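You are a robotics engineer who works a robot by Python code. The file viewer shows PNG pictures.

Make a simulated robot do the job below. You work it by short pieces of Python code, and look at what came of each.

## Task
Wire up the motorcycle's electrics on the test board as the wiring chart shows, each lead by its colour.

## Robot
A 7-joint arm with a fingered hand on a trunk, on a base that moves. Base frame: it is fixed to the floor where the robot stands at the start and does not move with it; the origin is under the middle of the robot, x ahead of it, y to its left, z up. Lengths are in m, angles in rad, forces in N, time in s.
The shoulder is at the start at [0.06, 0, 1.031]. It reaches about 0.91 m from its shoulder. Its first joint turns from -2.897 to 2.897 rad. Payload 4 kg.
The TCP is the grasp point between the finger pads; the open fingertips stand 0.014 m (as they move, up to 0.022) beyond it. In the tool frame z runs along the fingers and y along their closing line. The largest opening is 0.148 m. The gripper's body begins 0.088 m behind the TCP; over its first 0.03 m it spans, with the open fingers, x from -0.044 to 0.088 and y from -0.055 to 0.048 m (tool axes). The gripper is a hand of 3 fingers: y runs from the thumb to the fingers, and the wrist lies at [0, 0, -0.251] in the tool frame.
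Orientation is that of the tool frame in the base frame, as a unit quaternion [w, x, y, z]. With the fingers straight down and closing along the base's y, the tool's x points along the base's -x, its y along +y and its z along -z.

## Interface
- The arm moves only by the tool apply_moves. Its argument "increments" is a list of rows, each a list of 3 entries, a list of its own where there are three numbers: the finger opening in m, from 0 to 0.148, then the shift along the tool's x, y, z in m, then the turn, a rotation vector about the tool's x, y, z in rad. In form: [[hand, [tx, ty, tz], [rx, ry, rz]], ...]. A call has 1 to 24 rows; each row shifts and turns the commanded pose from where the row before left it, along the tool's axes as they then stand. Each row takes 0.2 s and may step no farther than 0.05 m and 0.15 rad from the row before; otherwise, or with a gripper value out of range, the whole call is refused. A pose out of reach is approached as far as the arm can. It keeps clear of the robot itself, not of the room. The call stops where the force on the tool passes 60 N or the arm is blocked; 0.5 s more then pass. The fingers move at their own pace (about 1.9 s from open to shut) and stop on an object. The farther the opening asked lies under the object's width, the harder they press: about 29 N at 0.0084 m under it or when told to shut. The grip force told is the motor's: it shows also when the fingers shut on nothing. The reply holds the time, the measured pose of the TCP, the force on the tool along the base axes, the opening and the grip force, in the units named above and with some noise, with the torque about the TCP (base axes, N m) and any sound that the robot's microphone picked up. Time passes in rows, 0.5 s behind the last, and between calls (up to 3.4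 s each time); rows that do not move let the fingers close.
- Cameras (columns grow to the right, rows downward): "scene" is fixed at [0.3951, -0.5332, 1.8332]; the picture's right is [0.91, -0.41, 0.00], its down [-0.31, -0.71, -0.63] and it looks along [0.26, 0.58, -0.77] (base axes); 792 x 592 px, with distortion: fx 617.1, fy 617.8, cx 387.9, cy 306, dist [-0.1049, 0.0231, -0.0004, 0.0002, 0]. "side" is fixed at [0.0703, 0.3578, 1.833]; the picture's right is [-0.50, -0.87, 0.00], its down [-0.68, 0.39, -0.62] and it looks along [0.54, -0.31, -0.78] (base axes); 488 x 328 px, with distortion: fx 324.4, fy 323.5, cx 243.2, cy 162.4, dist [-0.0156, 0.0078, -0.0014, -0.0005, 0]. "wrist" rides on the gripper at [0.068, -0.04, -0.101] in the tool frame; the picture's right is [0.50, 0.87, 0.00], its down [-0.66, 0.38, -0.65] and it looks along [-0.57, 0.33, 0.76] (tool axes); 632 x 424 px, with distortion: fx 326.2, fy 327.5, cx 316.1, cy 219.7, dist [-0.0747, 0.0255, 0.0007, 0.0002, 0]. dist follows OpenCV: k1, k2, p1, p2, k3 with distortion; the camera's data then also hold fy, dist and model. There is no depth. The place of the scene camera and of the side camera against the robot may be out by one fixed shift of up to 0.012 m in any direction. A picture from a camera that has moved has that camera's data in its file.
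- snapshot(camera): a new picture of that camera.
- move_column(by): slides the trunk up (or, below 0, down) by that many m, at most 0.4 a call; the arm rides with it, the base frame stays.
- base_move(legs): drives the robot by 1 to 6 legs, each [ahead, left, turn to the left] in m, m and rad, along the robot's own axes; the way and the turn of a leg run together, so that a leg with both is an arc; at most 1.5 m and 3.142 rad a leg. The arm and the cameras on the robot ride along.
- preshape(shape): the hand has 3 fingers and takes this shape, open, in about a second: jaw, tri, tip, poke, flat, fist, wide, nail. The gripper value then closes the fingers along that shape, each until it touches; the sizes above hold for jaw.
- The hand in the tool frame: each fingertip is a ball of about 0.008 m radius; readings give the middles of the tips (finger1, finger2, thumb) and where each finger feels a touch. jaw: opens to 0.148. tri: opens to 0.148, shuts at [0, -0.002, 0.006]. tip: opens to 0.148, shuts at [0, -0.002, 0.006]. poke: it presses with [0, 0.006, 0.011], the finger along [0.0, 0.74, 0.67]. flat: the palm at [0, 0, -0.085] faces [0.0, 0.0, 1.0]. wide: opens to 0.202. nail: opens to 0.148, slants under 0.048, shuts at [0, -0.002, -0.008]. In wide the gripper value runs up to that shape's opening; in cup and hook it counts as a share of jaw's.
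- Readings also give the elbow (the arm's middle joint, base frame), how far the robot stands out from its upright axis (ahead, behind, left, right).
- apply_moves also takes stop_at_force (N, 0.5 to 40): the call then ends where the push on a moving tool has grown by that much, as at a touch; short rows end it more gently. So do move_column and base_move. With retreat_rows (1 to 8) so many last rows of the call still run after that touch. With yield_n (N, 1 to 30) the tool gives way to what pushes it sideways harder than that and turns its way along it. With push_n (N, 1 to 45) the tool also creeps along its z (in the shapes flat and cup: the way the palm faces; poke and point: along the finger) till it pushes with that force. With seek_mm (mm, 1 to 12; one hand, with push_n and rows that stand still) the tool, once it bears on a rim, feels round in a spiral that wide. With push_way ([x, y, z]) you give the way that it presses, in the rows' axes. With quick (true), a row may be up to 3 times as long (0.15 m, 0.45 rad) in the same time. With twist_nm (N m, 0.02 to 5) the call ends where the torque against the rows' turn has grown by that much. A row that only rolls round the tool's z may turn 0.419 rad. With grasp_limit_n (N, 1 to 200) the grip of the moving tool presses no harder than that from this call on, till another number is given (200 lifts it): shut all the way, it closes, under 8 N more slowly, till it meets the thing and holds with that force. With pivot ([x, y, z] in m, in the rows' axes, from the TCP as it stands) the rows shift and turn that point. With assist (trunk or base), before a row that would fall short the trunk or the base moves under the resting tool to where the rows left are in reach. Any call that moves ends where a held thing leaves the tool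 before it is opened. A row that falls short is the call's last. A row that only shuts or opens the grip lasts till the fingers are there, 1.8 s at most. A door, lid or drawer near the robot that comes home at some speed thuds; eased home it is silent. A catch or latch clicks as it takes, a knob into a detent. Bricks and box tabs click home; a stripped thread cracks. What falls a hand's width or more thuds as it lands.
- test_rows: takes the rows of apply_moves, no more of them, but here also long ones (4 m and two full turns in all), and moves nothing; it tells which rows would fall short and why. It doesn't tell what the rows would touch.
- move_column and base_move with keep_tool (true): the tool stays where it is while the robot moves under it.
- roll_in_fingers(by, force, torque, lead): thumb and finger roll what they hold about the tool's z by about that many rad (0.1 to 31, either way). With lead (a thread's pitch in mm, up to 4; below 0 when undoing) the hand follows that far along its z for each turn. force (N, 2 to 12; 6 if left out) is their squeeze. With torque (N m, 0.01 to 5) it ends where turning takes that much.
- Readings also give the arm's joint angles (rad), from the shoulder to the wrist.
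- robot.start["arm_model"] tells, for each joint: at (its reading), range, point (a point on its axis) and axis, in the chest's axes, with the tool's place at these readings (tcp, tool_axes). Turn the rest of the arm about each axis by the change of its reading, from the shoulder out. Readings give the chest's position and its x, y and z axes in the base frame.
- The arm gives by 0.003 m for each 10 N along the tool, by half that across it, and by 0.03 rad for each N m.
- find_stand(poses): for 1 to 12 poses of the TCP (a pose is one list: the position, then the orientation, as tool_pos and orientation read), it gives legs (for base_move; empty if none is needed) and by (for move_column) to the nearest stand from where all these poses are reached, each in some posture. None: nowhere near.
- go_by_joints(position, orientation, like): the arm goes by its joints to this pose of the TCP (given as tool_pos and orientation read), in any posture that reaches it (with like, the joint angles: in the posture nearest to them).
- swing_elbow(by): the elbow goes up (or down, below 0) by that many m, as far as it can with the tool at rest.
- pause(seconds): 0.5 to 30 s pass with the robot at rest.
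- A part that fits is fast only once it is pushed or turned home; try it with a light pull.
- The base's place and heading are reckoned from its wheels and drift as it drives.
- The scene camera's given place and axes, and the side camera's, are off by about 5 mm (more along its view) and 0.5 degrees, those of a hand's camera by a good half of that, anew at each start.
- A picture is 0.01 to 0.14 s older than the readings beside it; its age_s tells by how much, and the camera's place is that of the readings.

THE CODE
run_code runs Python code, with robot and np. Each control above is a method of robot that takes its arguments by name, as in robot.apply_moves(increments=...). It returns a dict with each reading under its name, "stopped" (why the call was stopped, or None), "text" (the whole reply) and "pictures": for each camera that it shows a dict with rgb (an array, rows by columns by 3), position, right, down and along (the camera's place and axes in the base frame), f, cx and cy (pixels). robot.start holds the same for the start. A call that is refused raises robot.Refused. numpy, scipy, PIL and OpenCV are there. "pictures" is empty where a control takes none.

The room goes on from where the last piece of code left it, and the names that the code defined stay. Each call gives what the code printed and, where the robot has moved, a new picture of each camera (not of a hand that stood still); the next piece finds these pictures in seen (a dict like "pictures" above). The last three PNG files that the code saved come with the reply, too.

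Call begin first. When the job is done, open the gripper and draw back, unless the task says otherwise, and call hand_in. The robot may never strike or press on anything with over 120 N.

Request:
begin()

```text
The code runs in /workdir/runs/start0.
time: 0.0
tool_pos: [0.2989, -0.1763, 1.0452]
orientation: [0.0, 0.0, 1.0, -0.001]
force: [-0.3, 0.1, -0.3]
moment: [0.01, 0.03, 0.02]
gripper_width: 0.1478
finger_force: 0.1
shape: jaw
fingertips: [[0.071, 0.0418, 0.0057], [-0.0713, 0.0407, 0.0062], [0.0001, -0.0831, 0.0062]]
joint angles: [0.408, -0.171, -0.201, 2.077, -0.037, 1.232, -2.164]
elbow: [0.0386, 0.0026, 1.3705]
trunk travel left (down, up): [-0.466, 0.124]
robot x, y, heading: [-0.0021, -0.0028, 0.001]
stands out: [0.382, 0.285, 0.322, 0.267]
chest position: [0.0009, -0.0002, 1.0304]
chest axes: [[1.0, 0.0, 0.0], [0.0, 1.0, 0.0], [0.0, 0.0, 1.0]]
at 0 s; pictures: scene, wrist, side
```

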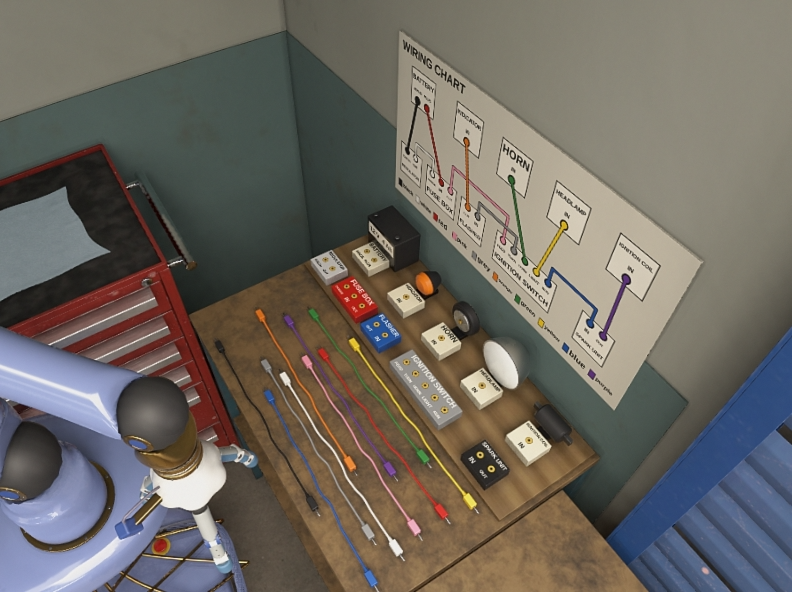

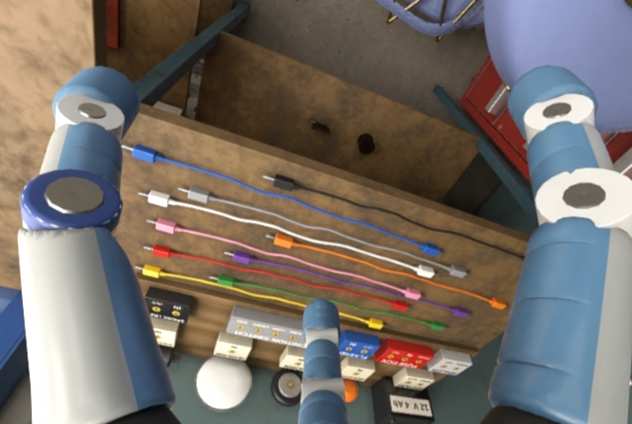

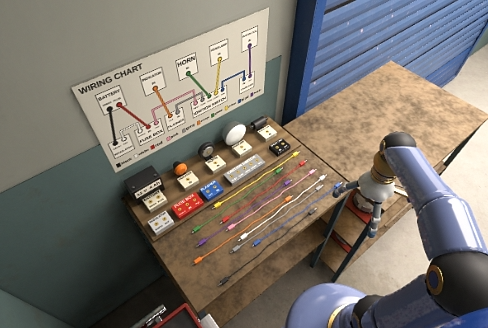

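```python
import cv2, os, json
from PIL import Image
print(os.getcwd(), robot.start.keys())
for k,v in robot.start.items():
    if k not in ('pictures','text'): print(k, v)
P=robot.start['pictures']
for c in P:
    print(c,{k:v for k,v in P[c].items() if k!='rgb'})
def crop(img,x0,y0,x1,y1,s,name):
    a=cv2.resize(np.ascontiguousarray(img[y0:y1,x0:x1]),None,fx=s,fy=s,interpolation=cv2.INTER_CUBIC)
    Image.fromarray(a).save(name)
    return a
crop(P['scene']['rgb'],380,20,720,420,3,'chart.png')
crop(P['scene']['rgb'],290,190,610,520,4,'board.png')
crop(P['scene']['rgb'],190,290,500,592,4,'leads.png')
```

```text
/workdir/runs/start0 dict_keys(['stopped', 'text', 'time', 'tool_pos', 'orientation', 'force', 'moment', 'gripper_width', 'finger_force', 'shape', 'fingertips', 'joint angles', 'elbow', 'trunk travel left (down, up)', 'robot x, y, heading', 'stands out', 'chest position', 'chest axes', 'pictures', 'arm_model'])
stopped None
time 0.0
tool_pos [0.2989, -0.1763, 1.0452]
orientation [0.0, 0.0, 1.0, -0.001]
force [-0.3, 0.1, -0.3]
moment [0.01, 0.03, 0.02]
gripper_width 0.1478
finger_force 0.1
shape jaw
fingertips [[0.071, 0.0418, 0.0057], [-0.0713, 0.0407, 0.0062], [0.0001, -0.0831, 0.0062]]
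joint angles [0.408, -0.171, -0.201, 2.077, -0.037, 1.232, -2.164]
elbow [0.0386, 0.0026, 1.3705]
trunk travel left (down, up) [-0.466, 0.124]
robot x, y, heading [-0.0021, -0.0028, 0.001]
stands out [0.382, 0.285, 0.322, 0.267]
chest position [0.0009, -0.0002, 1.0304]
chest axes [[1.0, 0.0, 0.0], [0.0, 1.0, 0.0], [0.0, 0.0, 1.0]]
arm_model {'at': [0.40753, -0.17139, -0.19984, 2.07729, -0.03613, 1.23255, -2.16334], 'range': [[-2.86234, 2.86234], [-1.46608, 2.05949], [-2.56563, 2.56563], [0.03491, 2.56563], [-2.86234, 2.86234], [-2.00713, 2.00713], [-3.00197, 3.00197]], 'point': [[0.06, 0.0, -0.1617], [0.06, 0.0, 0.0002], [0.0442, 0.0068, 0.0997], [0.0368, 0.0021, 0.338], [0.1271, -0.0603, 0.338], [0.2991, -0.1762, 0.2651], [0.2991, -0.1762, 0.1951]], 'axis': [[0.0, 0.0, -1.0], [0.3964, 0.9181, 0.0], [-0.1566, 0.0676, 0.9853], [0.5681, 0.8222, 0.0339], [0.7824, -0.527, -0.3318], [0.5586, 0.8294, -0.0001], [0.0, -0.0001, -1.0]], 'slides': [False, False, False, False, False, False, False], 'tcp': [0.2991, -0.1762, 0.0144], 'tool_axes': [[-1.0, 0.0001, 0.0], [0.0001, 1.0, -0.0001], [0.0, -0.0001, -1.0]]}
scene {'position': array([ 0.3951, -0.5332,  1.8332]), 'right': array([ 0.9143, -0.4051,  0.    ]), 'down': array([-0.3134, -0.7074, -0.6335]), 'along': array([ 0.2566,  0.5792, -0.7737]), 'f': 617.1, 'cx': 387.9, 'cy': 306.0, 'fy': 617.8, 'dist': array([-0.1049,  0.0231, -0.0004,  0.0002,  0.    ]), 'model': 'radial', 'age_s': 0.116}
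wrist {'position': array([ 0.2313, -0.2159,  1.1471]), 'right': array([-5.000e-01,  8.661e-01, -8.000e-04]), 'down': array([0.6543, 0.3784, 0.6548]), 'along': array([ 0.5674,  0.3268, -0.7558]), 'f': 326.2, 'cx': 316.1, 'cy': 219.7, 'fy': 327.5, 'dist': array([-0.0747,  0.0255,  0.0007,  0.0002,  0.    ]), 'model': 'radial', 'age_s': 0.02}
side {'position': array([0.0703, 0.3578, 1.833 ]), 'right': array([-0.4983, -0.867 ,  0.    ]), 'down': array([-0.6778,  0.3895, -0.6236]), 'along': array([ 0.5407, -0.3108, -0.7817]), 'f': 324.4, 'cx': 243.2, 'cy': 162.4, 'fy': 323.5, 'dist': array([-0.0156,  0.0078, -0.0014, -0.0005,  0.    ]), 'model': 'radial', 'age_s': 0.113}
at 0 s; pictures: chart.png, board.png, leads.png
```

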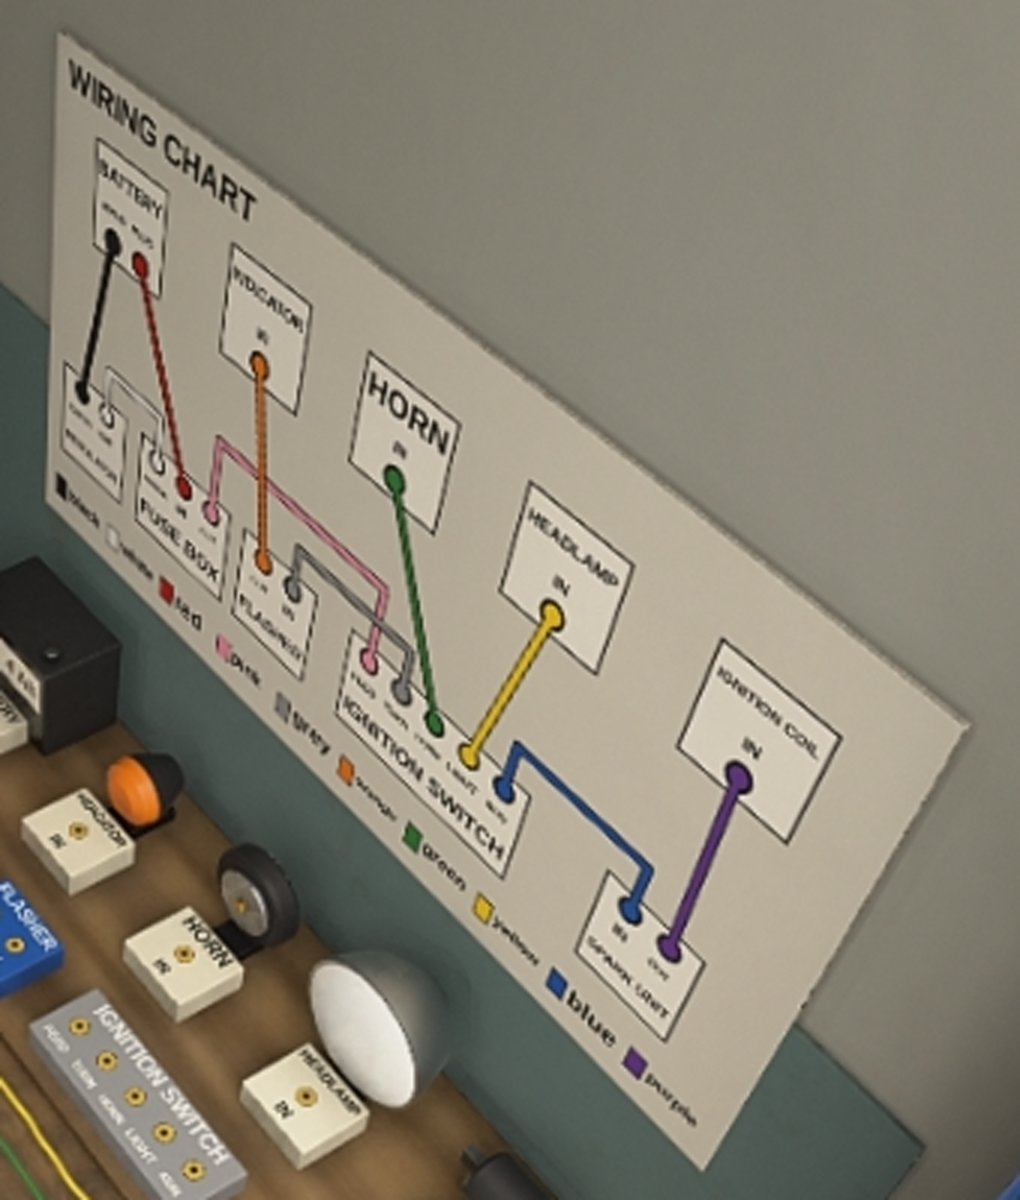

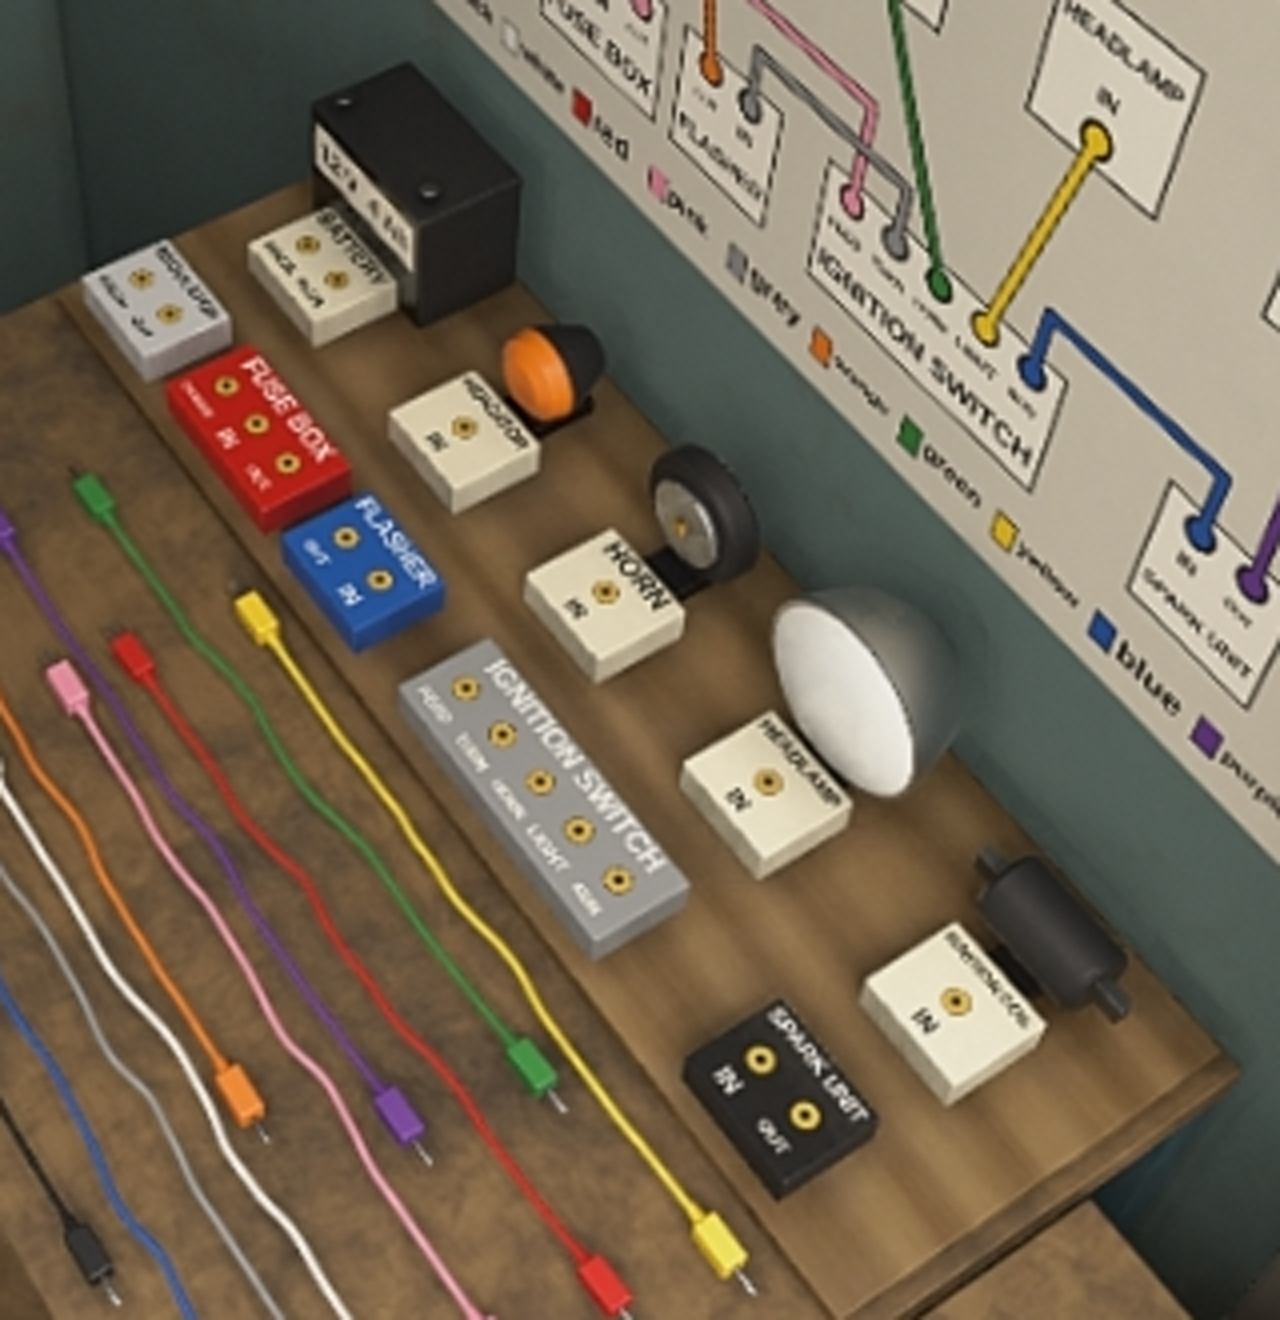

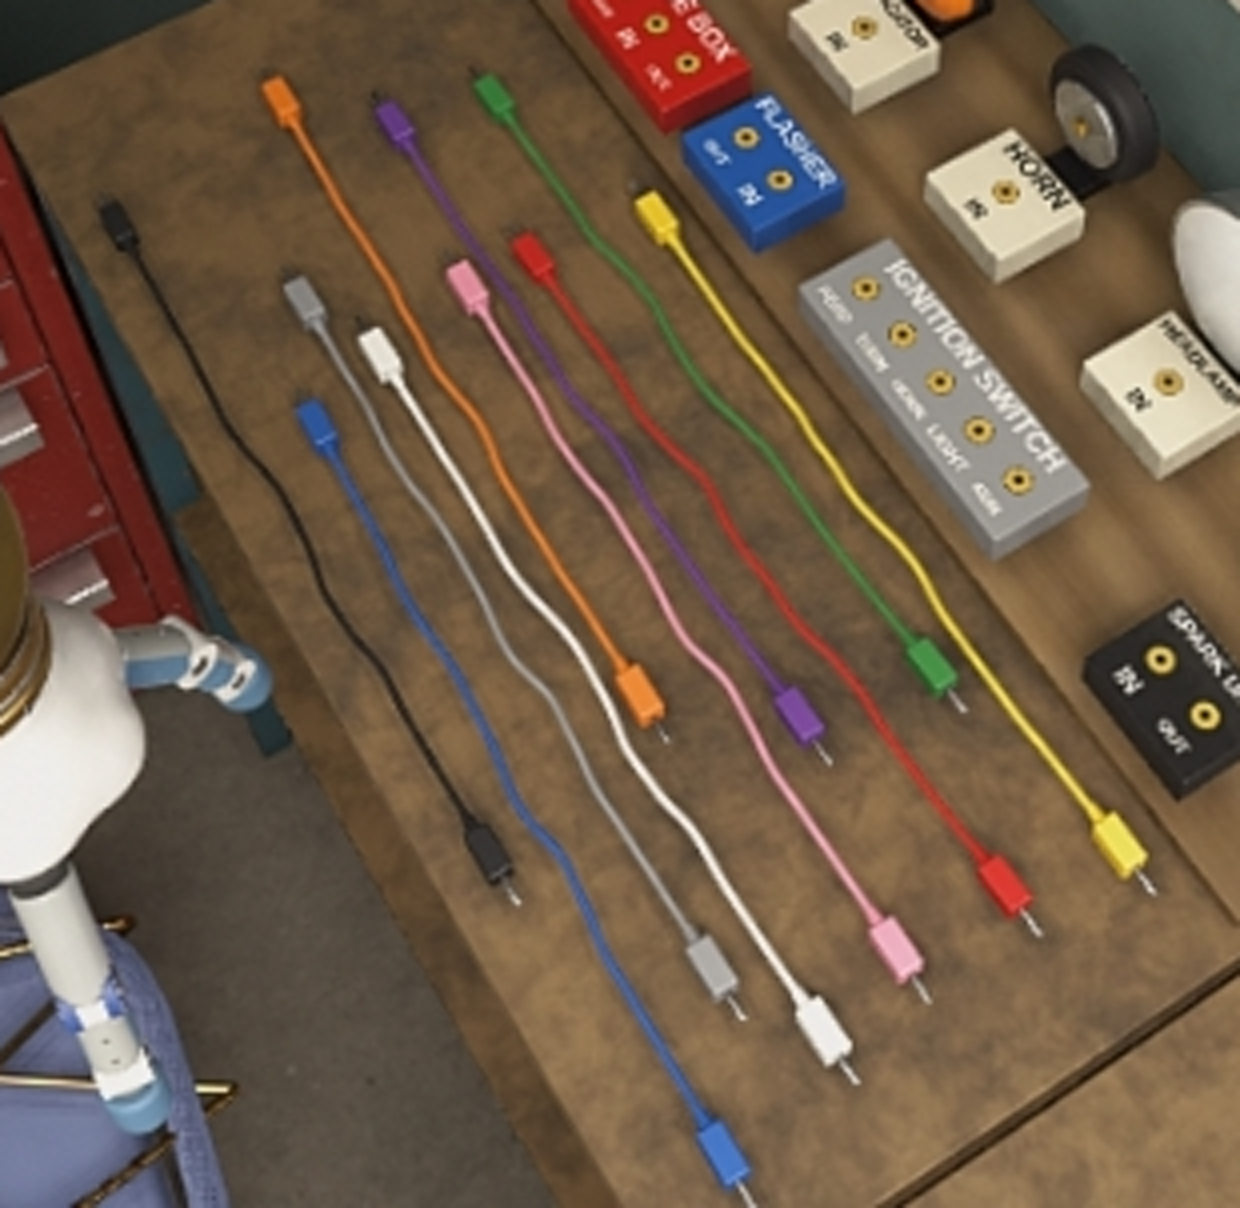

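```python
from scipy.spatial.transform import Rotation as Rot
np.set_printoptions(precision=4,suppress=True,linewidth=160)
def camR(c): 
    M=np.array([c['right'],c['down'],c['along']],float)
    u,s,vt=np.linalg.svd(M); return u@vt
def camK(c): return np.array([[c['f'],0,c['cx']],[0,c['fy'],c['cy']],[0,0,1.]])
def proj(c,X):
    X=np.atleast_2d(np.array(X,float))
    Y=(X-np.array(c['position']))@camR(c).T
    p,_=cv2.projectPoints(Y.reshape(-1,1,3),np.zeros(3),np.zeros(3),camK(c),np.array(c['dist'],float))
    return p.reshape(-1,2)
def ray(c,uv):
    uv=np.atleast_2d(np.array(uv,float))
    n=cv2.undistortPointsIter(uv.reshape(-1,1,2),camK(c),np.array(c['dist'],float),None,None,(cv2.TERM_CRITERIA_COUNT|cv2.TERM_CRITERIA_EPS,50,1e-9)).reshape(-1,2)
    d=np.c_[n,np.ones(len(n))]@camR(c)
    return d/np.linalg.norm(d,axis=1,keepdims=True)
def onz(c,uv,z):
    d=ray(c,uv); o=np.array(c['position'])
    return o+d*((z-o[2])/d[:,2])[:,None]
def tri(obs):
    A=np.zeros((3,3));b=np.zeros(3)
    for c,uv in obs:
        d=ray(c,uv)[0];M=np.eye(3)-np.outer(d,d);A+=M;b+=M@np.array(c['position'])
    X=np.linalg.solve(A,b)
    return X,[np.round(proj(c,X)[0]-np.array(uv),1) for c,uv in obs]
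crop(P['side']['rgb'],120,100,360,310,5,'side.png')
crop(P['wrist']['rgb'],110,120,540,424,3,'wr.png')
S,W,D=P['scene'],P['wrist'],P['side']
for n,a,b in [('blueR',(371,578),(144,154)),('blueL',(269.5,396),(431,249)),('blackR',(311.5,503),(284,183)),('yelR',(470,501),(151,271)),('yelL',(354,344),(375,323)),('orL',(260,315),(497,303))]:
    print(n,tri([(S,a),(W,b)]))
```

```text
blueR (array([ 0.4751, -0.2849,  0.8452]), [array([-0.9,  4.7]), array([3.8, 5.9])])
blueL (array([0.4378, 0.1026, 0.825 ]), [array([2.8, 2.9]), array([5.2, 2. ])])
blackR (array([ 0.4342, -0.1352,  0.8433]), [array([0.5, 4.9]), array([4.6, 5.3])])
yelR (array([ 0.6762, -0.2374,  0.8402]), [array([0.5, 4.9]), array([3.7, 4. ])])
yelL (array([0.6275, 0.144 , 0.832 ]), [array([2.8, 3.4]), array([4.5, 2.4])])
orL (array([0.4793, 0.301 , 0.8239]), [array([3.2, 2. ]), array([4.9, 1. ])])
at 0 s; pictures: side.png, wr.png
```

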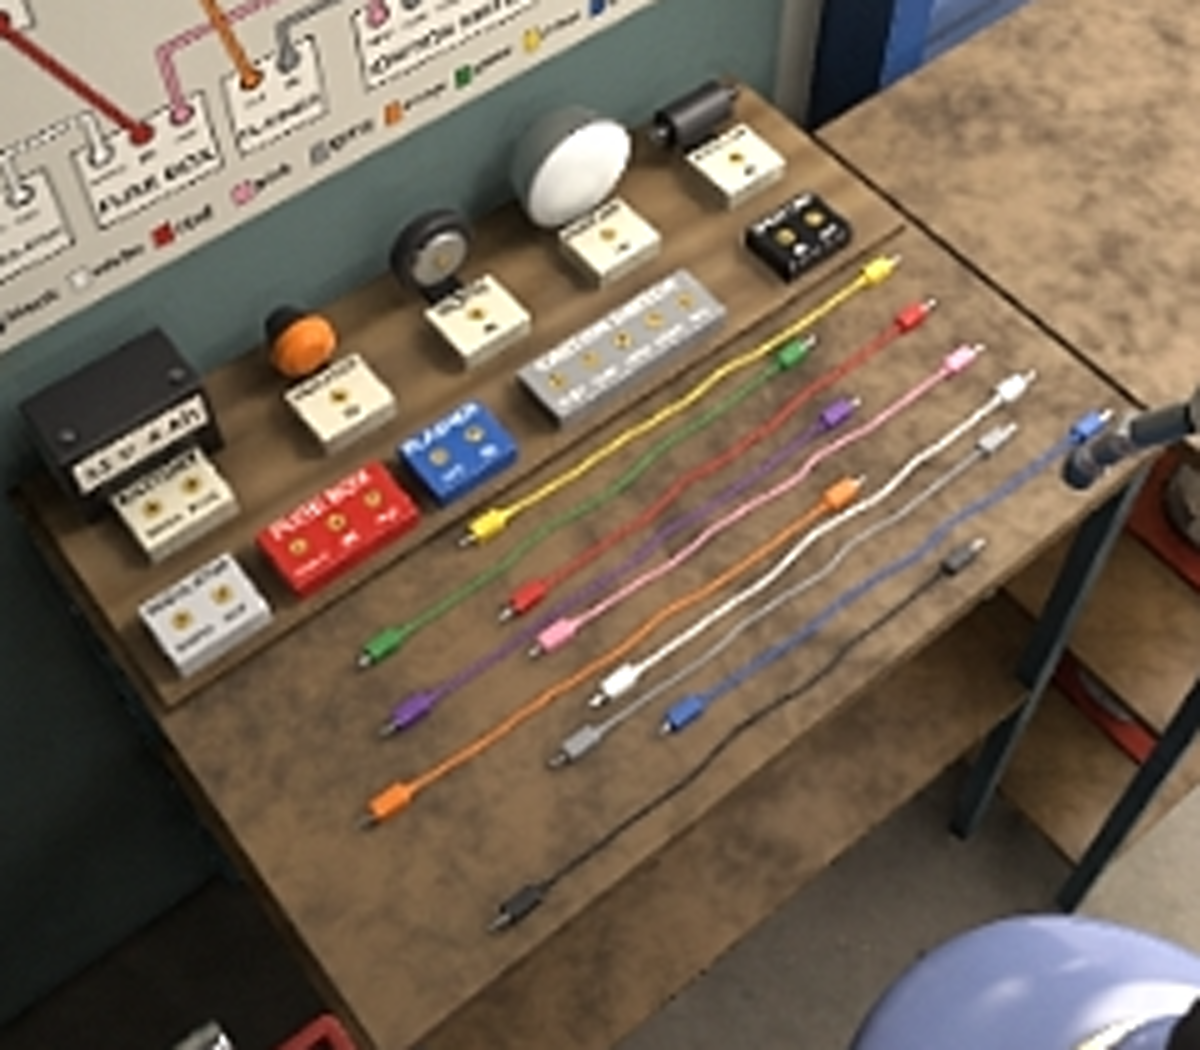

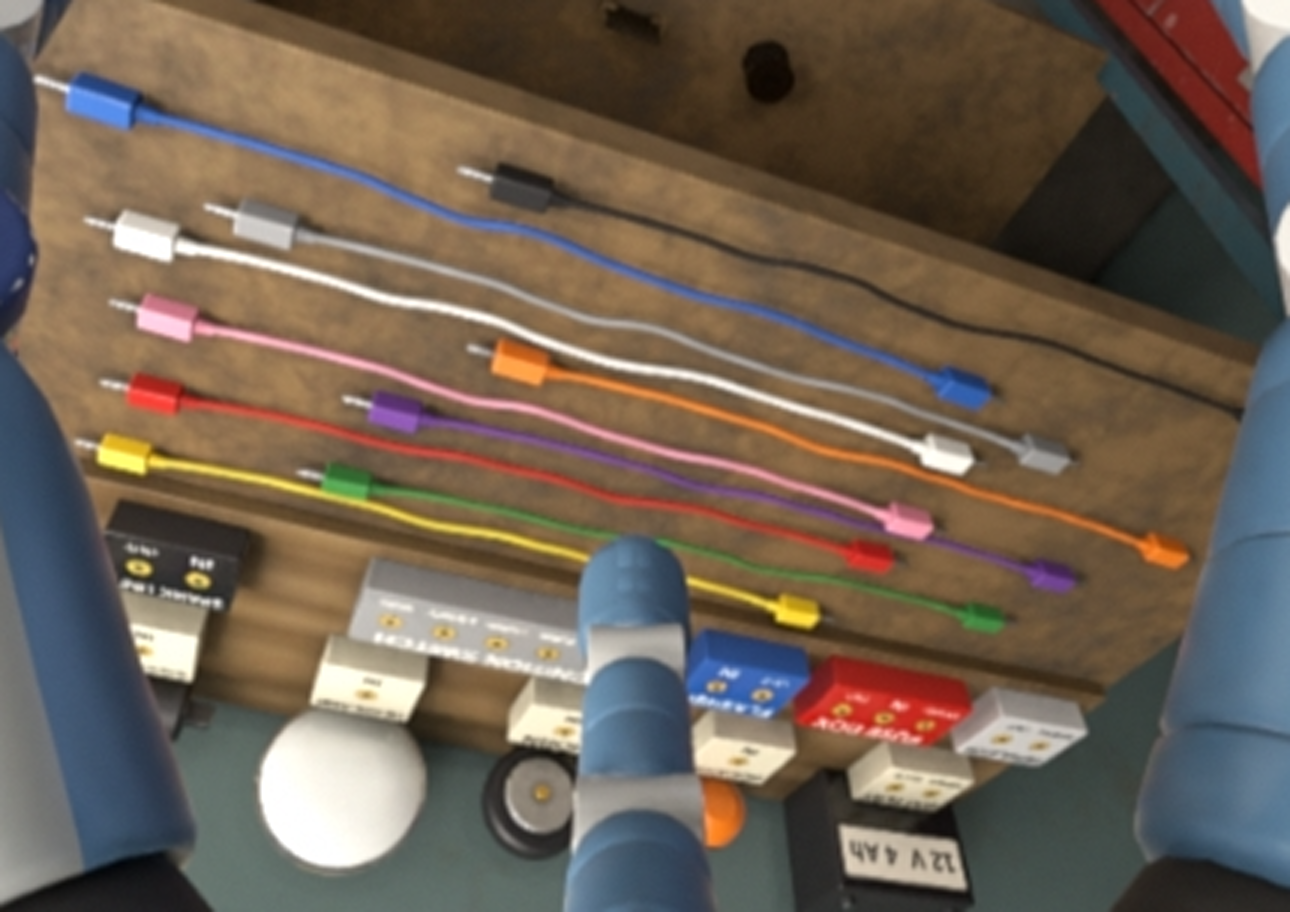

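```python
def sb(u,v): return (290+(u+.5)/4-.5,190+(v+.5)/4-.5)
def sl(u,v): return (190+(u+.5)/4-.5,290+(v+.5)/4-.5)
def sd(u,v): return (120+(u+.5)/5-.5,100+(v+.5)/5-.5)
def sw(u,v): return (110+(u+.5)/3-.5,120+(v+.5)/3-.5)
sock_px={'reg_earth':((141,278),(181,621)),'reg_out':((170,314),(223,595)),'fuse_chg':((226,385),(297,547)),'fuse_in':((256,423),(335,523)),'fuse_out':((288,462),(372,498)),
'fl_out':((346,538),(439,457)),'fl_in':((380,580),(474,434)),'sw_feed':((466,688),(556,381)),'sw_turn':((502,735),(589,360)),'sw_horn':((540,782),(622,340)),'sw_light':((579,830),(654,320)),'sw_run':((618,880),(685,301)),
'sp_in':((760,1059),(785,236)),'sp_out':((805,1115),(814,218)),'bat_minus':((308,244),(153,509)),'bat_plus':((337,279),(191,485)),'ind':((465,427),(339,397)),'horn':((606,592),(477,314)),'head':((768,782),(609,234)),'coil':((956,1001),(736,158))}
sock0={}
for k,(a,b) in sock_px.items():
    X,e=tri([(S,sb(*a)),(D,sd(*b))]); sock0[k]=X; print(k,X,e, onz(S,sb(*a),0.865)[0])
plug_px={'blackL':((119,222),(517,907)),'blackR':((489,853),(958,558)),'blueL':((318,424),(684,713)),'blueR':((723,1153),(1087,427)),'greyL':((304,300),(578,745)),'greyR':((713,965),(993,439)),
'whiteL':((380,353),(616,682)),'whiteR':((825,1030),(1013,387)),'orangeL':((281,100),(389,802)),'orangeR':((640,694),(841,492)),'pinkL':((467,286),(554,635)),'pinkR':((897,950),(960,358)),
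'purpleL':((395,125),(408,713)),'purpleR':((800,715),(836,411)),'redL':((533,256),(526,597)),'redR':((1005,886),(911,317)),'greenL':((494,96),(382,645)),'greenR':((933,668),(791,353)),'yellowL':((657,217),(486,525)),'yellowR':((1119,845),(877,270))}
plug0={}
for k,(a,b) in plug_px.items():
    X,e=tri([(S,sl(*a)),(D,sd(*b))]); plug0[k]=X; print(k,X,e)
for n,a,b in [('chartTL',(400,31),(70,85)),('chartTR',(703,261),(269,8)),('chartBL',(396,186),(109,174)),('chartBR',(614,409),(264,91)),('battop',sb(344,100),sd(67,436)),('battop2',sb(430,190),sd(176,376)),('boardBR',sb(1238,1070),sd(731,72))]:
    print(n,tri([(S,a),(D,b)]))
```

```text
reg_earth [0.6435 0.3539 0.8816] [array([ 1. , -1.3]), array([0.7, 0.8])] [0.6445 0.3667 0.865 ]
reg_out [0.6483 0.3232 0.8814] [array([ 1. , -1.2]), array([0.7, 0.7])] [0.6495 0.3355 0.865 ]
fuse_chg [0.658  0.2663 0.8803] [array([ 1.2, -1.4]), array([0.8, 0.8])] [0.6585 0.2764 0.865 ]
fuse_in [0.6626 0.2364 0.8801] [array([ 1.2, -1.5]), array([0.8, 0.8])] [0.6632 0.246  0.865 ]
fuse_out [0.668  0.2062 0.8803] [array([ 1.3, -1.6]), array([0.8, 0.9])] [0.6684 0.2153 0.865 ]
fl_out [0.676  0.1511 0.8794] [array([ 1.4, -1.7]), array([0.8, 0.9])] [0.6761 0.1587 0.865 ]
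fl_in [0.6811 0.121  0.8795] [array([ 1.4, -1.7]), array([0.8, 0.9])] [0.6811 0.1282 0.865 ]
sw_feed [0.6931 0.048  0.8787] [array([ 1.6, -2. ]), array([0.9, 0.9])] [0.6927 0.0535 0.865 ]
sw_turn [0.6976 0.0178 0.8787] [array([ 1.7, -2.1]), array([1., 1.])] [0.6969 0.0228 0.865 ]
sw_horn [ 0.702  -0.0124  0.8788] [array([ 1.6, -2. ]), array([0.9, 0.9])] [ 0.7019 -0.0075  0.865 ]
sw_light [ 0.7066 -0.0425  0.8791] [array([ 1.6, -1.9]), array([0.8, 0.8])] [ 0.7068 -0.0377  0.865 ]
sw_run [ 0.711  -0.0724  0.8788] [array([ 1.6, -1.9]), array([0.8, 0.8])] [ 0.7112 -0.068   0.865 ]
sp_in [ 0.7268 -0.1739  0.8797] [array([ 1.9, -2.3]), array([0.9, 0.9])] [ 0.7269 -0.1707  0.865 ]
sp_out [ 0.7313 -0.2041  0.8798] [array([ 1.8, -2.2]), array([0.9, 0.8])] [ 0.7317 -0.2012  0.865 ]
bat_minus [0.7341 0.3405 0.8822] [array([ 0.9, -1.2]), array([0.6, 0.7])] [0.737  0.3536 0.865 ]
bat_plus [0.7389 0.3108 0.8821] [array([ 1.1, -1.5]), array([0.8, 0.8])] [0.7412 0.3229 0.865 ]
ind [0.7585 0.1912 0.8801] [array([ 1.2, -1.5]), array([0.7, 0.8])] [0.7603 0.2    0.865 ]
horn [0.7772 0.0702 0.8799] [array([ 1.4, -1.8]), array([0.8, 0.9])] [0.7788 0.0769 0.865 ]
head [ 0.7965 -0.0553  0.8803] [array([ 1.7, -2.1]), array([0.8, 0.9])] [ 0.7978 -0.0504  0.865 ]
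coil [ 0.8163 -0.1854  0.8807] [array([ 1.8, -2.3]), array([0.8, 0.9])] [ 0.8181 -0.1821  0.865 ]
blackL [0.3798 0.2467 0.8518] [array([ 1.3, -1.2]), array([0.8, 0.8])]
blackR [ 0.4401 -0.129   0.8522] [array([ 1.7, -1.6]), array([0.9, 0.7])]
blueL [0.4363 0.0954 0.8535] [array([ 1.3, -1.3]), array([0.8, 0.7])]
blueR [ 0.4813 -0.2786  0.8518] [array([ 1.7, -1.8]), array([0.8, 0.6])]
greyL [0.451  0.1651 0.8528] [array([ 1.4, -1.4]), array([0.9, 0.8])]
greyR [ 0.506  -0.2101  0.855 ] [array([ 1.6, -1.7]), array([0.8, 0.6])]
whiteL [0.476  0.1222 0.8529] [array([ 1.7, -1.8]), array([1., 1.])]
whiteR [ 0.5359 -0.2521  0.8551] [array([ 1.5, -1.6]), array([0.7, 0.6])]
orangeL [0.4755 0.2859 0.8554] [array([ 1.3, -1.3]), array([0.9, 0.9])]
orangeR [ 0.5235 -0.0887  0.8542] [array([ 1.7, -1.7]), array([0.9, 0.8])]
pinkL [0.526  0.1413 0.8535] [array([ 1.6, -1.7]), array([1. , 0.9])]
pinkR [ 0.5762 -0.2342  0.8555] [array([ 1.8, -2. ]), array([0.9, 0.7])]
purpleL [0.5247 0.2497 0.8523] [array([ 1.4, -1.5]), array([0.9, 0.9])]
purpleR [ 0.5824 -0.1253  0.8552] [array([ 1.8, -2. ]), array([0.9, 0.8])]
redL [0.5606 0.1444 0.8541] [array([ 1.4, -1.6]), array([0.9, 0.9])]
redR [ 0.6284 -0.2272  0.8528] [array([ 1.7, -2. ]), array([0.8, 0.7])]
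greenL [0.576  0.2443 0.8555] [array([ 1.2, -1.4]), array([0.8, 0.8])]
greenR [ 0.6444 -0.1274  0.853 ] [array([ 1.9, -2.2]), array([1. , 0.9])]
yellowL [0.6245 0.1421 0.854 ] [array([ 1.4, -1.7]), array([0.9, 0.9])]
yellowR [ 0.679  -0.2313  0.8543] [array([ 1.8, -2.1]), array([0.8, 0.8])]
chartTL (array([0.8357, 0.4044, 1.3277]), [array([ 1.2, -3. ]), array([1.4, 1.9])])
chartTR (array([ 0.9332, -0.2366,  1.3233]), [array([ 1.6, -2.4]), array([0.5, 1. ])])
chartBL (array([0.842 , 0.4234, 0.9651]), [array([ 1.6, -2.5]), array([1.3, 1.5])])
chartBR (array([ 0.9242, -0.2345,  0.9887]), [array([ 2.6, -3.4]), array([1. , 1.3])])
battop (array([0.7696, 0.3714, 0.9478]), [array([ 0.9, -1.4]), array([0.7, 0.8])])
battop2 (array([0.783 , 0.2919, 0.9461]), [array([ 0.8, -1.1]), array([0.5, 0.6])])
boardBR (array([ 0.9269, -0.2543,  0.8516]), [array([ 2.6, -3.3]), array([1.1, 1.3])])
at 0 s; pictures: none, as the robot has not moved
```

```python
def Rq(q): return Rot.from_quat([q[1],q[2],q[3],q[0]]).as_matrix()
def qR(R): 
    q=Rot.from_matrix(R).as_quat(); return [float(q[3]),float(q[0]),float(q[1]),float(q[2])]
last=robot.start
def still(w,n=1,**kw):
    global last
    last=robot.apply_moves(increments=[[float(w),[0,0,0],[0,0,0]]]*n,**kw); return last
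r=still(0.06); print(r['text']); print(r.keys(), r['pictures'].keys())
for sh in ['jaw','tip','nail']:
    if sh!='jaw':
        r=robot.preshape(shape=sh); print(sh,r['gripper_width'],r['fingertips'])
    for w in [0.048,0.03,0.02,0.012,0.005,0.0]:
        r=still(w); print(sh,w,r['gripper_width'],r['finger_force'],r['fingertips'],r['time'])
        if w==0.012: 
            Image.fromarray(r['pictures']['wrist']['rgb']).save(f'sh_{sh}.png')
```

```text
time: 2.3
tool_pos: [0.2989, -0.1763, 1.0452]
orientation: [0.0, 0.0, 1.0, -0.001]
force: [-0.4, -0.9, -0.1]
mean force: [0.03, -0.04, -0.01]
moment: [0.0, -0.01, 0.0]
gripper_width: 0.0596
finger_force: 0.1
shape: jaw
fingertips: [[0.0318, 0.0177, 0.0064], [-0.0315, 0.0177, 0.0064], [-0.0001, -0.038, 0.0064]]
joint angles: [0.408, -0.171, -0.201, 2.077, -0.037, 1.232, -2.164]
elbow: [0.0386, 0.0026, 1.3705]
joints allow a turn about the tool's z of: [5.236, -0.873]
trunk travel left (down, up): [-0.466, 0.124]
robot x, y, heading: [-0.0021, -0.0028, 0.001]
stands out: [0.367, 0.285, 0.322, 0.261]
chest position: [0.0009, -0.0002, 1.0304]
chest axes: [[1.0, 0.0, 0.0], [0.0, 1.0, 0.0], [0.0, 0.0, 1.0]]
dict_keys(['stopped', 'text', 'time', 'tool_pos', 'orientation', 'force', 'mean force', 'moment', 'gripper_width', 'finger_force', 'shape', 'fingertips', 'joint angles', 'elbow', "joints allow a turn about the tool's z of", 'trunk travel left (down, up)', 'robot x, y, heading', 'stands out', 'chest position', 'chest axes', 'pictures']) dict_keys([])
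jaw 0.048 0.0478 0.1 [[0.0256, 0.015, 0.0057], [-0.0262, 0.015, 0.0055], [-0.0002, -0.031, 0.0065]] 3.4
jaw 0.03 0.0311 0.0 [[0.0195, 0.0104, 0.0046], [-0.0194, 0.0107, 0.0049], [0.0002, -0.0238, 0.0061]] 4.8
jaw 0.02 0.0194 0.0 [[0.0108, 0.0057, 0.0031], [-0.0104, 0.0061, 0.0024], [-0.0009, -0.0141, 0.0043]] 5.8
jaw 0.012 0.0109 0.1 [[0.01, 0.0054, 0.0051], [-0.0107, 0.0068, 0.0048], [-0.0003, -0.0133, 0.0052]] 7.0
Traceback (most recent call last):
  File "code4", line 16, in <module>
    Image.fromarray(r['pictures']['wrist']['rgb']).save(f'sh_{sh}.png')
                    ~~~~~~~~~~~~~^^^^^^^^^
KeyError: 'wrist'
at 7 s; pictures: scene, wrist, side
```

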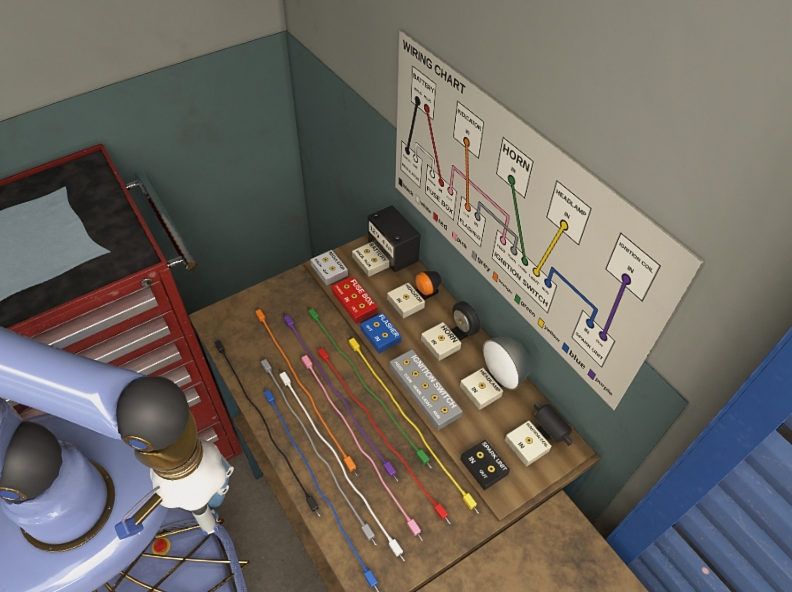

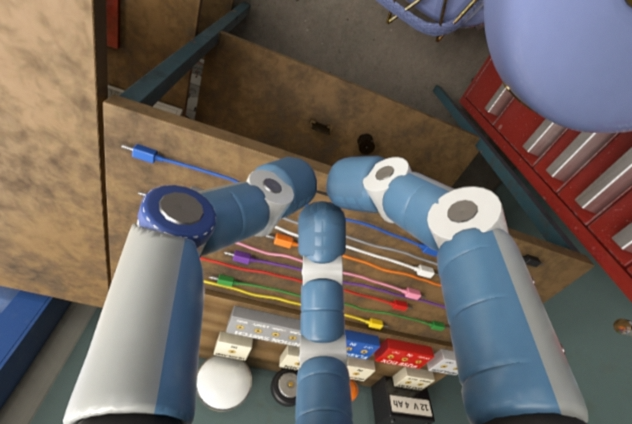

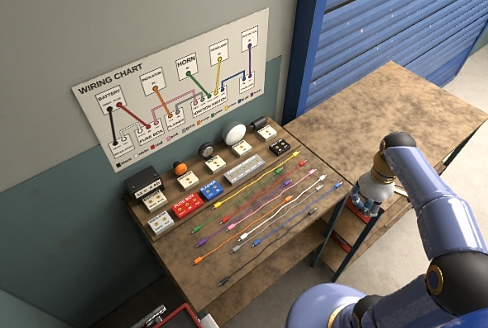

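```python
def snap(c='wrist'):
    r=robot.snapshot(camera=c); 
    return r['pictures'][c]
ims=[]
for sh in ['tip','nail','tri']:
    r=robot.preshape(shape=sh); print(sh,r['gripper_width'],r['fingertips'])
    for w in [0.048,0.03,0.02,0.012,0.0]:
        r=still(w,4); print(sh,w,r['gripper_width'],r['finger_force'],r['fingertips'],r['time'])
        if w in (0.03,0.012): ims.append(snap()['rgb'])
Image.fromarray(np.vstack([np.hstack(ims[0:2]),np.hstack(ims[2:4]),np.hstack(ims[4:6])])).save('shapes.png')
for sh in ['poke','flat','fist']:
    r=robot.preshape(shape=sh); print(sh,r['gripper_width'],r['fingertips'])
r=robot.preshape(shape='jaw')
```

```text
tip 0.1404 [[0.0702, 0.0399, 0.0072], [-0.0702, 0.0405, 0.0077], [-0.0001, -0.0811, 0.0075]]
tip 0.048 0.0488 0.0 [[0.0275, 0.0164, 0.006], [-0.0271, 0.016, 0.0062], [-0.0004, -0.032, 0.006]] 10.8
tip 0.03 0.0282 0.0 [[0.0195, 0.0105, 0.0058], [-0.018, 0.0114, 0.0063], [-0.0002, -0.0236, 0.0064]] 12.7
tip 0.02 0.02 0.0 [[0.0152, 0.0085, 0.0056], [-0.0147, 0.01, 0.0059], [0.0009, -0.0174, 0.0061]] 14.1
tip 0.012 0.0109 0.2 [[0.0119, 0.0065, 0.0062], [-0.0122, 0.0078, 0.0063], [-0.0005, -0.0135, 0.0065]] 15.8
tip 0.0 0.0 29.2 [[0.005, 0.0031, 0.0068], [-0.0047, 0.0031, 0.0057], [-0.0002, -0.0041, 0.0047]] 17.2
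nail 0.1385 [[0.0626, 0.0368, 0.0084], [-0.0641, 0.0373, 0.0096], [-0.0001, -0.0764, 0.0081]]
nail 0.048 0.048 0.1 [[0.027, 0.0156, -0.008], [-0.0263, 0.0161, -0.0076], [0.0003, -0.0319, -0.008]] 21.4
nail 0.03 0.0292 0.0 [[0.0203, 0.0109, -0.008], [-0.0205, 0.0104, -0.0083], [-0.0002, -0.0228, -0.008]] 23.1
nail 0.02 0.0198 0.1 [[0.0155, 0.0089, -0.009], [-0.0149, 0.0092, -0.008], [0.0002, -0.0183, -0.0077]] 24.6
nail 0.012 0.0111 0.0 [[0.0123, 0.006, -0.0076], [-0.0119, 0.0066, -0.0085], [-0.0002, -0.0139, -0.0077]] 25.9
nail 0.0 0.0 28.6 [[0.0041, 0.0022, -0.0082], [-0.0049, 0.0035, -0.0081], [-0.0002, -0.0056, -0.0093]] 27.1
tri 0.1436 [[0.0665, 0.0384, 0.0071], [-0.0681, 0.0385, 0.0072], [0.0003, -0.0776, 0.0073]]
tri 0.048 0.0488 0.0 [[0.0267, 0.0155, 0.0061], [-0.0268, 0.0161, 0.0055], [-0.0001, -0.0317, 0.0061]] 30.9
tri 0.03 0.0285 0.2 [[0.0201, 0.0111, 0.0058], [-0.0199, 0.0118, 0.0055], [0.0002, -0.0234, 0.0055]] 32.6
tri 0.02 0.0208 0.1 [[0.0156, 0.0093, 0.0054], [-0.016, 0.0081, 0.0056], [0.0, -0.0182, 0.0063]] 34.0
tri 0.012 0.0118 0.0 [[0.0121, 0.0064, 0.0061], [-0.0125, 0.0072, 0.0056], [0.0007, -0.0143, 0.0066]] 35.6
tri 0.0 0.0 29.7 [[0.0051, 0.003, 0.007], [-0.0046, 0.0044, 0.0053], [-0.0004, -0.005, 0.006]] 37.1
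poke 0.0 [[0.0153, 0.0079, -0.0296], [-0.0152, 0.008, -0.0297], [0.0001, 0.0022, 0.0049]]
flat 0.1419 [[0.0138, 0.0131, 0.0138], [-0.016, 0.0074, 0.014], [0.0003, 0.0302, -0.0088]]
fist 0.0 [[-0.0195, -0.0103, -0.0237], [0.0153, -0.0171, -0.0469], [0.0003, 0.041, -0.0447]]
at 41 s; pictures: scene, wrist, side, shapes.png
```

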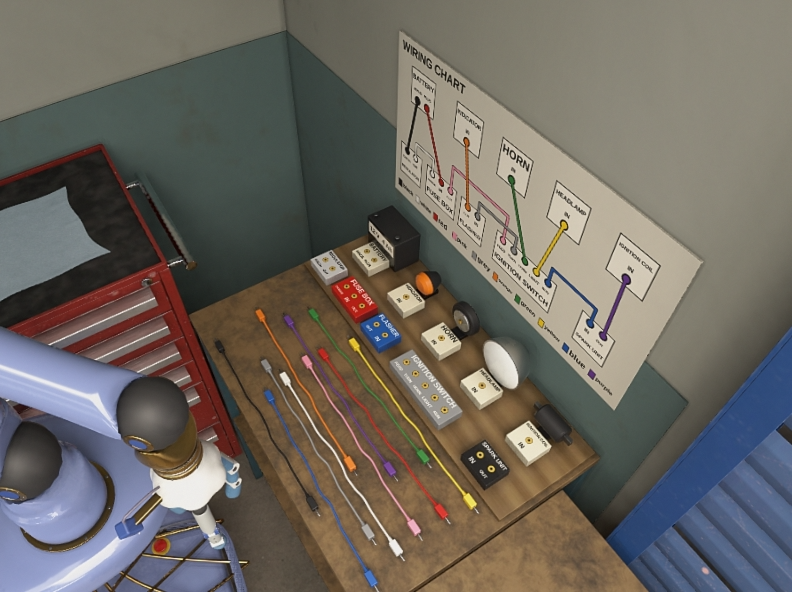

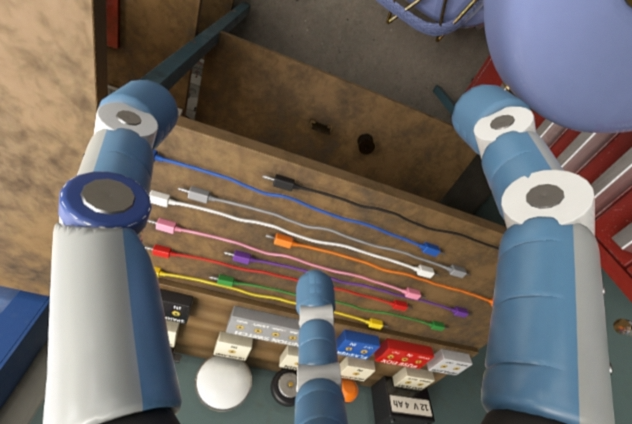

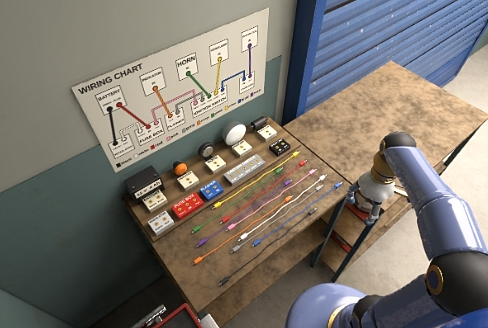

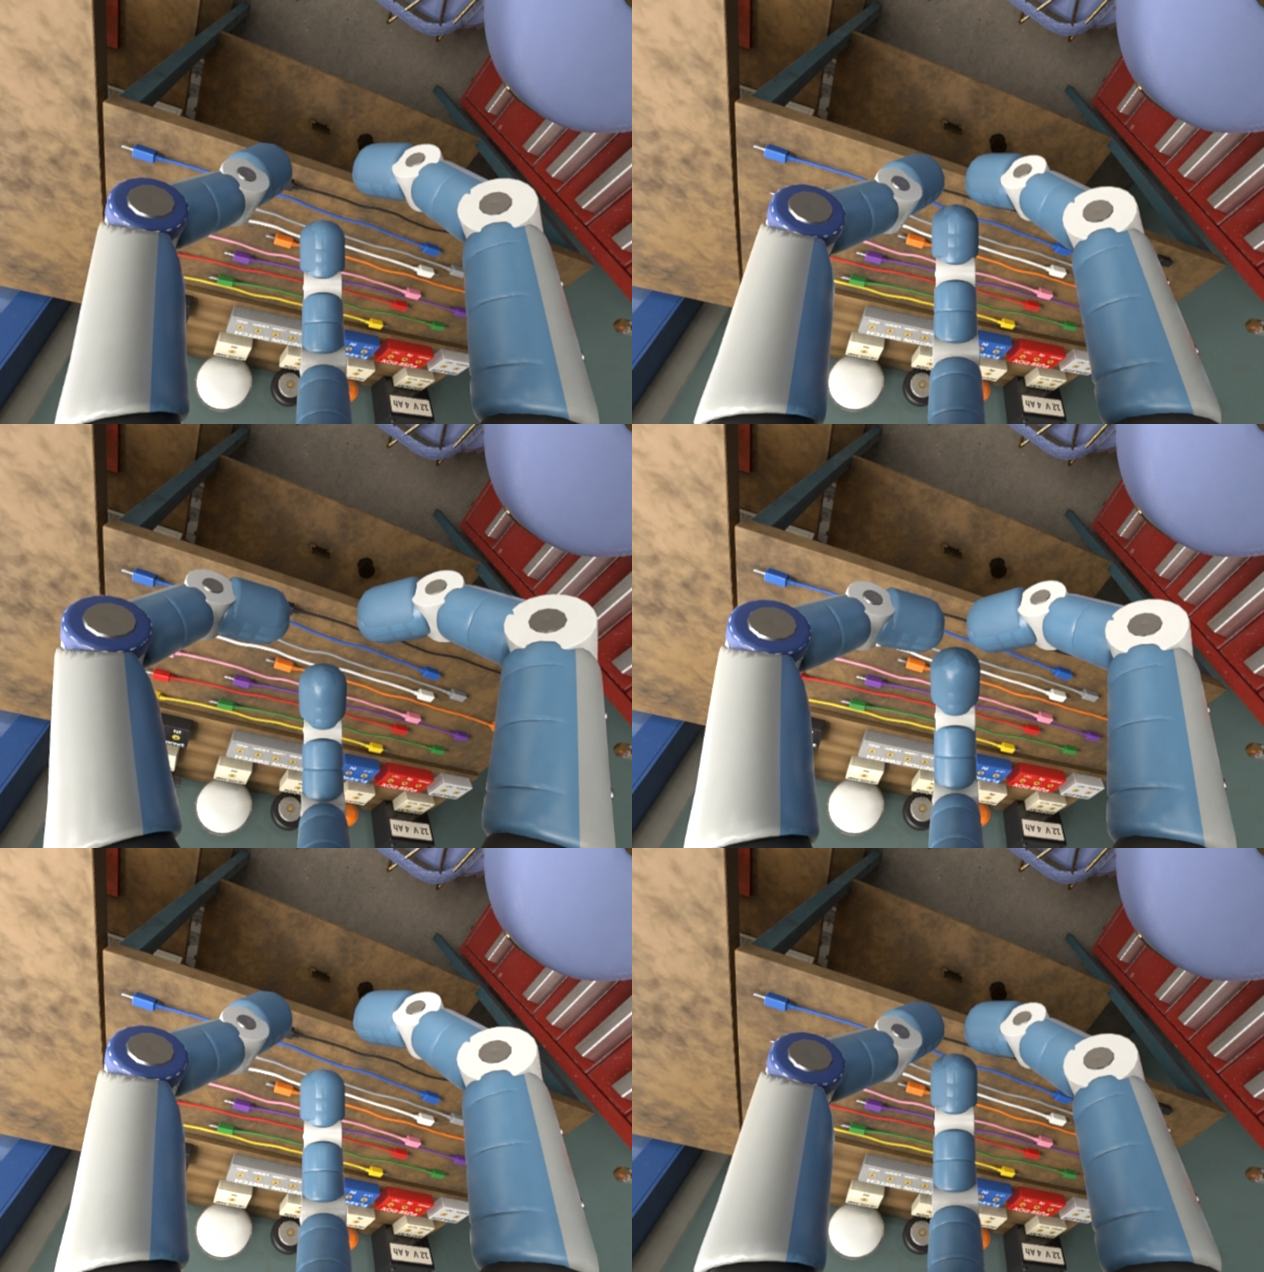

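```python
from scipy.spatial.transform import Slerp
d2r=np.pi/180
def Rtool(psi,phi,up):
    psi,phi,up=psi*d2r,phi*d2r,up*d2r
    h=np.array([np.cos(psi),np.sin(psi),0]);Z=np.array([0,0,1.])
    z=np.sin(phi)*h-np.cos(phi)*Z; w=np.cos(phi)*h+np.sin(phi)*Z; t=np.cross(z,w)
    x=np.cos(up)*w-np.sin(up)*t; y=np.cross(z,x)
    return np.c_[x,y,z]
def pose(r=None):
    r=r or last
    return np.array(r['tool_pos'],float),Rq(r['orientation'])
GW=0.148
def rows_to(p0,R0,p1,R1,w,ds=0.03,da=0.12,nmin=1):
    rv=Rot.from_matrix(R0.T@R1).as_rotvec(); dp=np.array(p1)-p0
    n=int(max(nmin,np.ceil(np.linalg.norm(dp)/ds),np.ceil(np.linalg.norm(rv)/da)))
    rows=[];R=R0.copy();dR=Rot.from_rotvec(rv/n).as_matrix()
    for i in range(n):
        rows.append([float(w),[float(x) for x in R.T@dp/n],[float(x) for x in rv/n]]);R=R@dR
    return rows
def path_rows(wps,w,ds=0.03,da=0.12,start=None):
    p,R=start or pose(); rows=[]
    for p1,R1 in wps:
        rows+=rows_to(p,R,p1,R1,w,ds,da); p,R=np.array(p1,float),R1
    return rows
def st(r=None):
    r=r or last
    return 'pos %s F %s w %.4f ff %.1f q %s col %s stop %s'%(r['tool_pos'],r.get('mean force',r['force']),r['gripper_width'],r['finger_force'],np.round(r['joint angles'],2),r['chest position'][2],r['stopped'])
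def run_rows(rows,**kw):
    global last
    n=int(np.ceil(len(rows)/24)); m=int(np.ceil(len(rows)/n))
    for i in range(0,len(rows),m):
        last=robot.apply_moves(increments=rows[i:i+m],**kw)
        if last['stopped']: print('STOPPED',last['stopped']); break
    return last
def go(wps,w=None,ds=0.03,da=0.12,**kw):
    global GW
    if w is not None: GW=w
    r=run_rows(path_rows(wps,GW,ds,da),**kw)
    p,R=pose(); e=p-np.array(wps[-1][0]); a=np.linalg.norm(Rot.from_matrix(R.T@wps[-1][1]).as_rotvec())
    if np.linalg.norm(e)>0.003 or a>0.03: print('off target',e,a)
    return r
# kinematics
AM=robot.start['arm_model']; q0=np.array(AM['at']);QR=np.array(AM['range']);JP=np.array(AM['point']);JA=np.array(AM['axis']);JA/=np.linalg.norm(JA,axis=1,keepdims=True)
def fk(q,chest=np.array([0,0,1.0304]),Rc=np.eye(3),full=False):
    R=np.eye(3);t=np.zeros(3);pts=[];axs=[]
    for i in range(7):
        pts.append(R@JP[i]+t);axs.append(R@JA[i])
        Ri=Rot.from_rotvec(JA[i]*(q[i]-q0[i])).as_matrix()
        t=t+R@(JP[i]-Ri@JP[i]);R=R@Ri
    p=Rc@(R@np.array(AM['tcp'])+t)+chest; Rt=Rc@R@np.array(AM['tool_axes']).T
    if full: return p,Rt,np.array(pts)@Rc.T+chest,np.array(axs)@Rc.T
    return p,Rt
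last=still(0.148,4)
print(fk(last['joint angles']), Rtool(0,0,180))
wps=[((0.42,-0.12,1.10),Rtool(9,10,130)),((0.52,-0.06,1.10),Rtool(9,20,50)),((0.60,0.0,1.08),Rtool(9,30,-30))]
rows=path_rows(wps,0.148,0.04,0.14);print(len(rows))
print(robot.test_rows(increments=rows[:24]))
```

```text
(array([ 0.2989, -0.1769,  1.0448]), array([[-1.    ,  0.0008, -0.    ],
       [ 0.0008,  1.    , -0.0009],
       [ 0.    , -0.0009, -1.    ]])) [[-1.  0.  0.]
 [ 0.  1.  0.]
 [-0.  0. -1.]]
28
{'stopped': None, 'text': 'every row is in reach\nfingertips at the last pose, as now bent (base frame): [[0.643, -0.053, 1.113], [0.517, -0.07, 1.05], [0.561, 0.06, 1.086]]', 'every row is in reach': '', 'fingertips at the last pose, as now bent (base frame)': [[0.643, -0.053, 1.113], [0.517, -0.07, 1.05], [0.561, 0.06, 1.086]], 'pictures': {}}
at 42 s; pictures: scene, wrist, side
```

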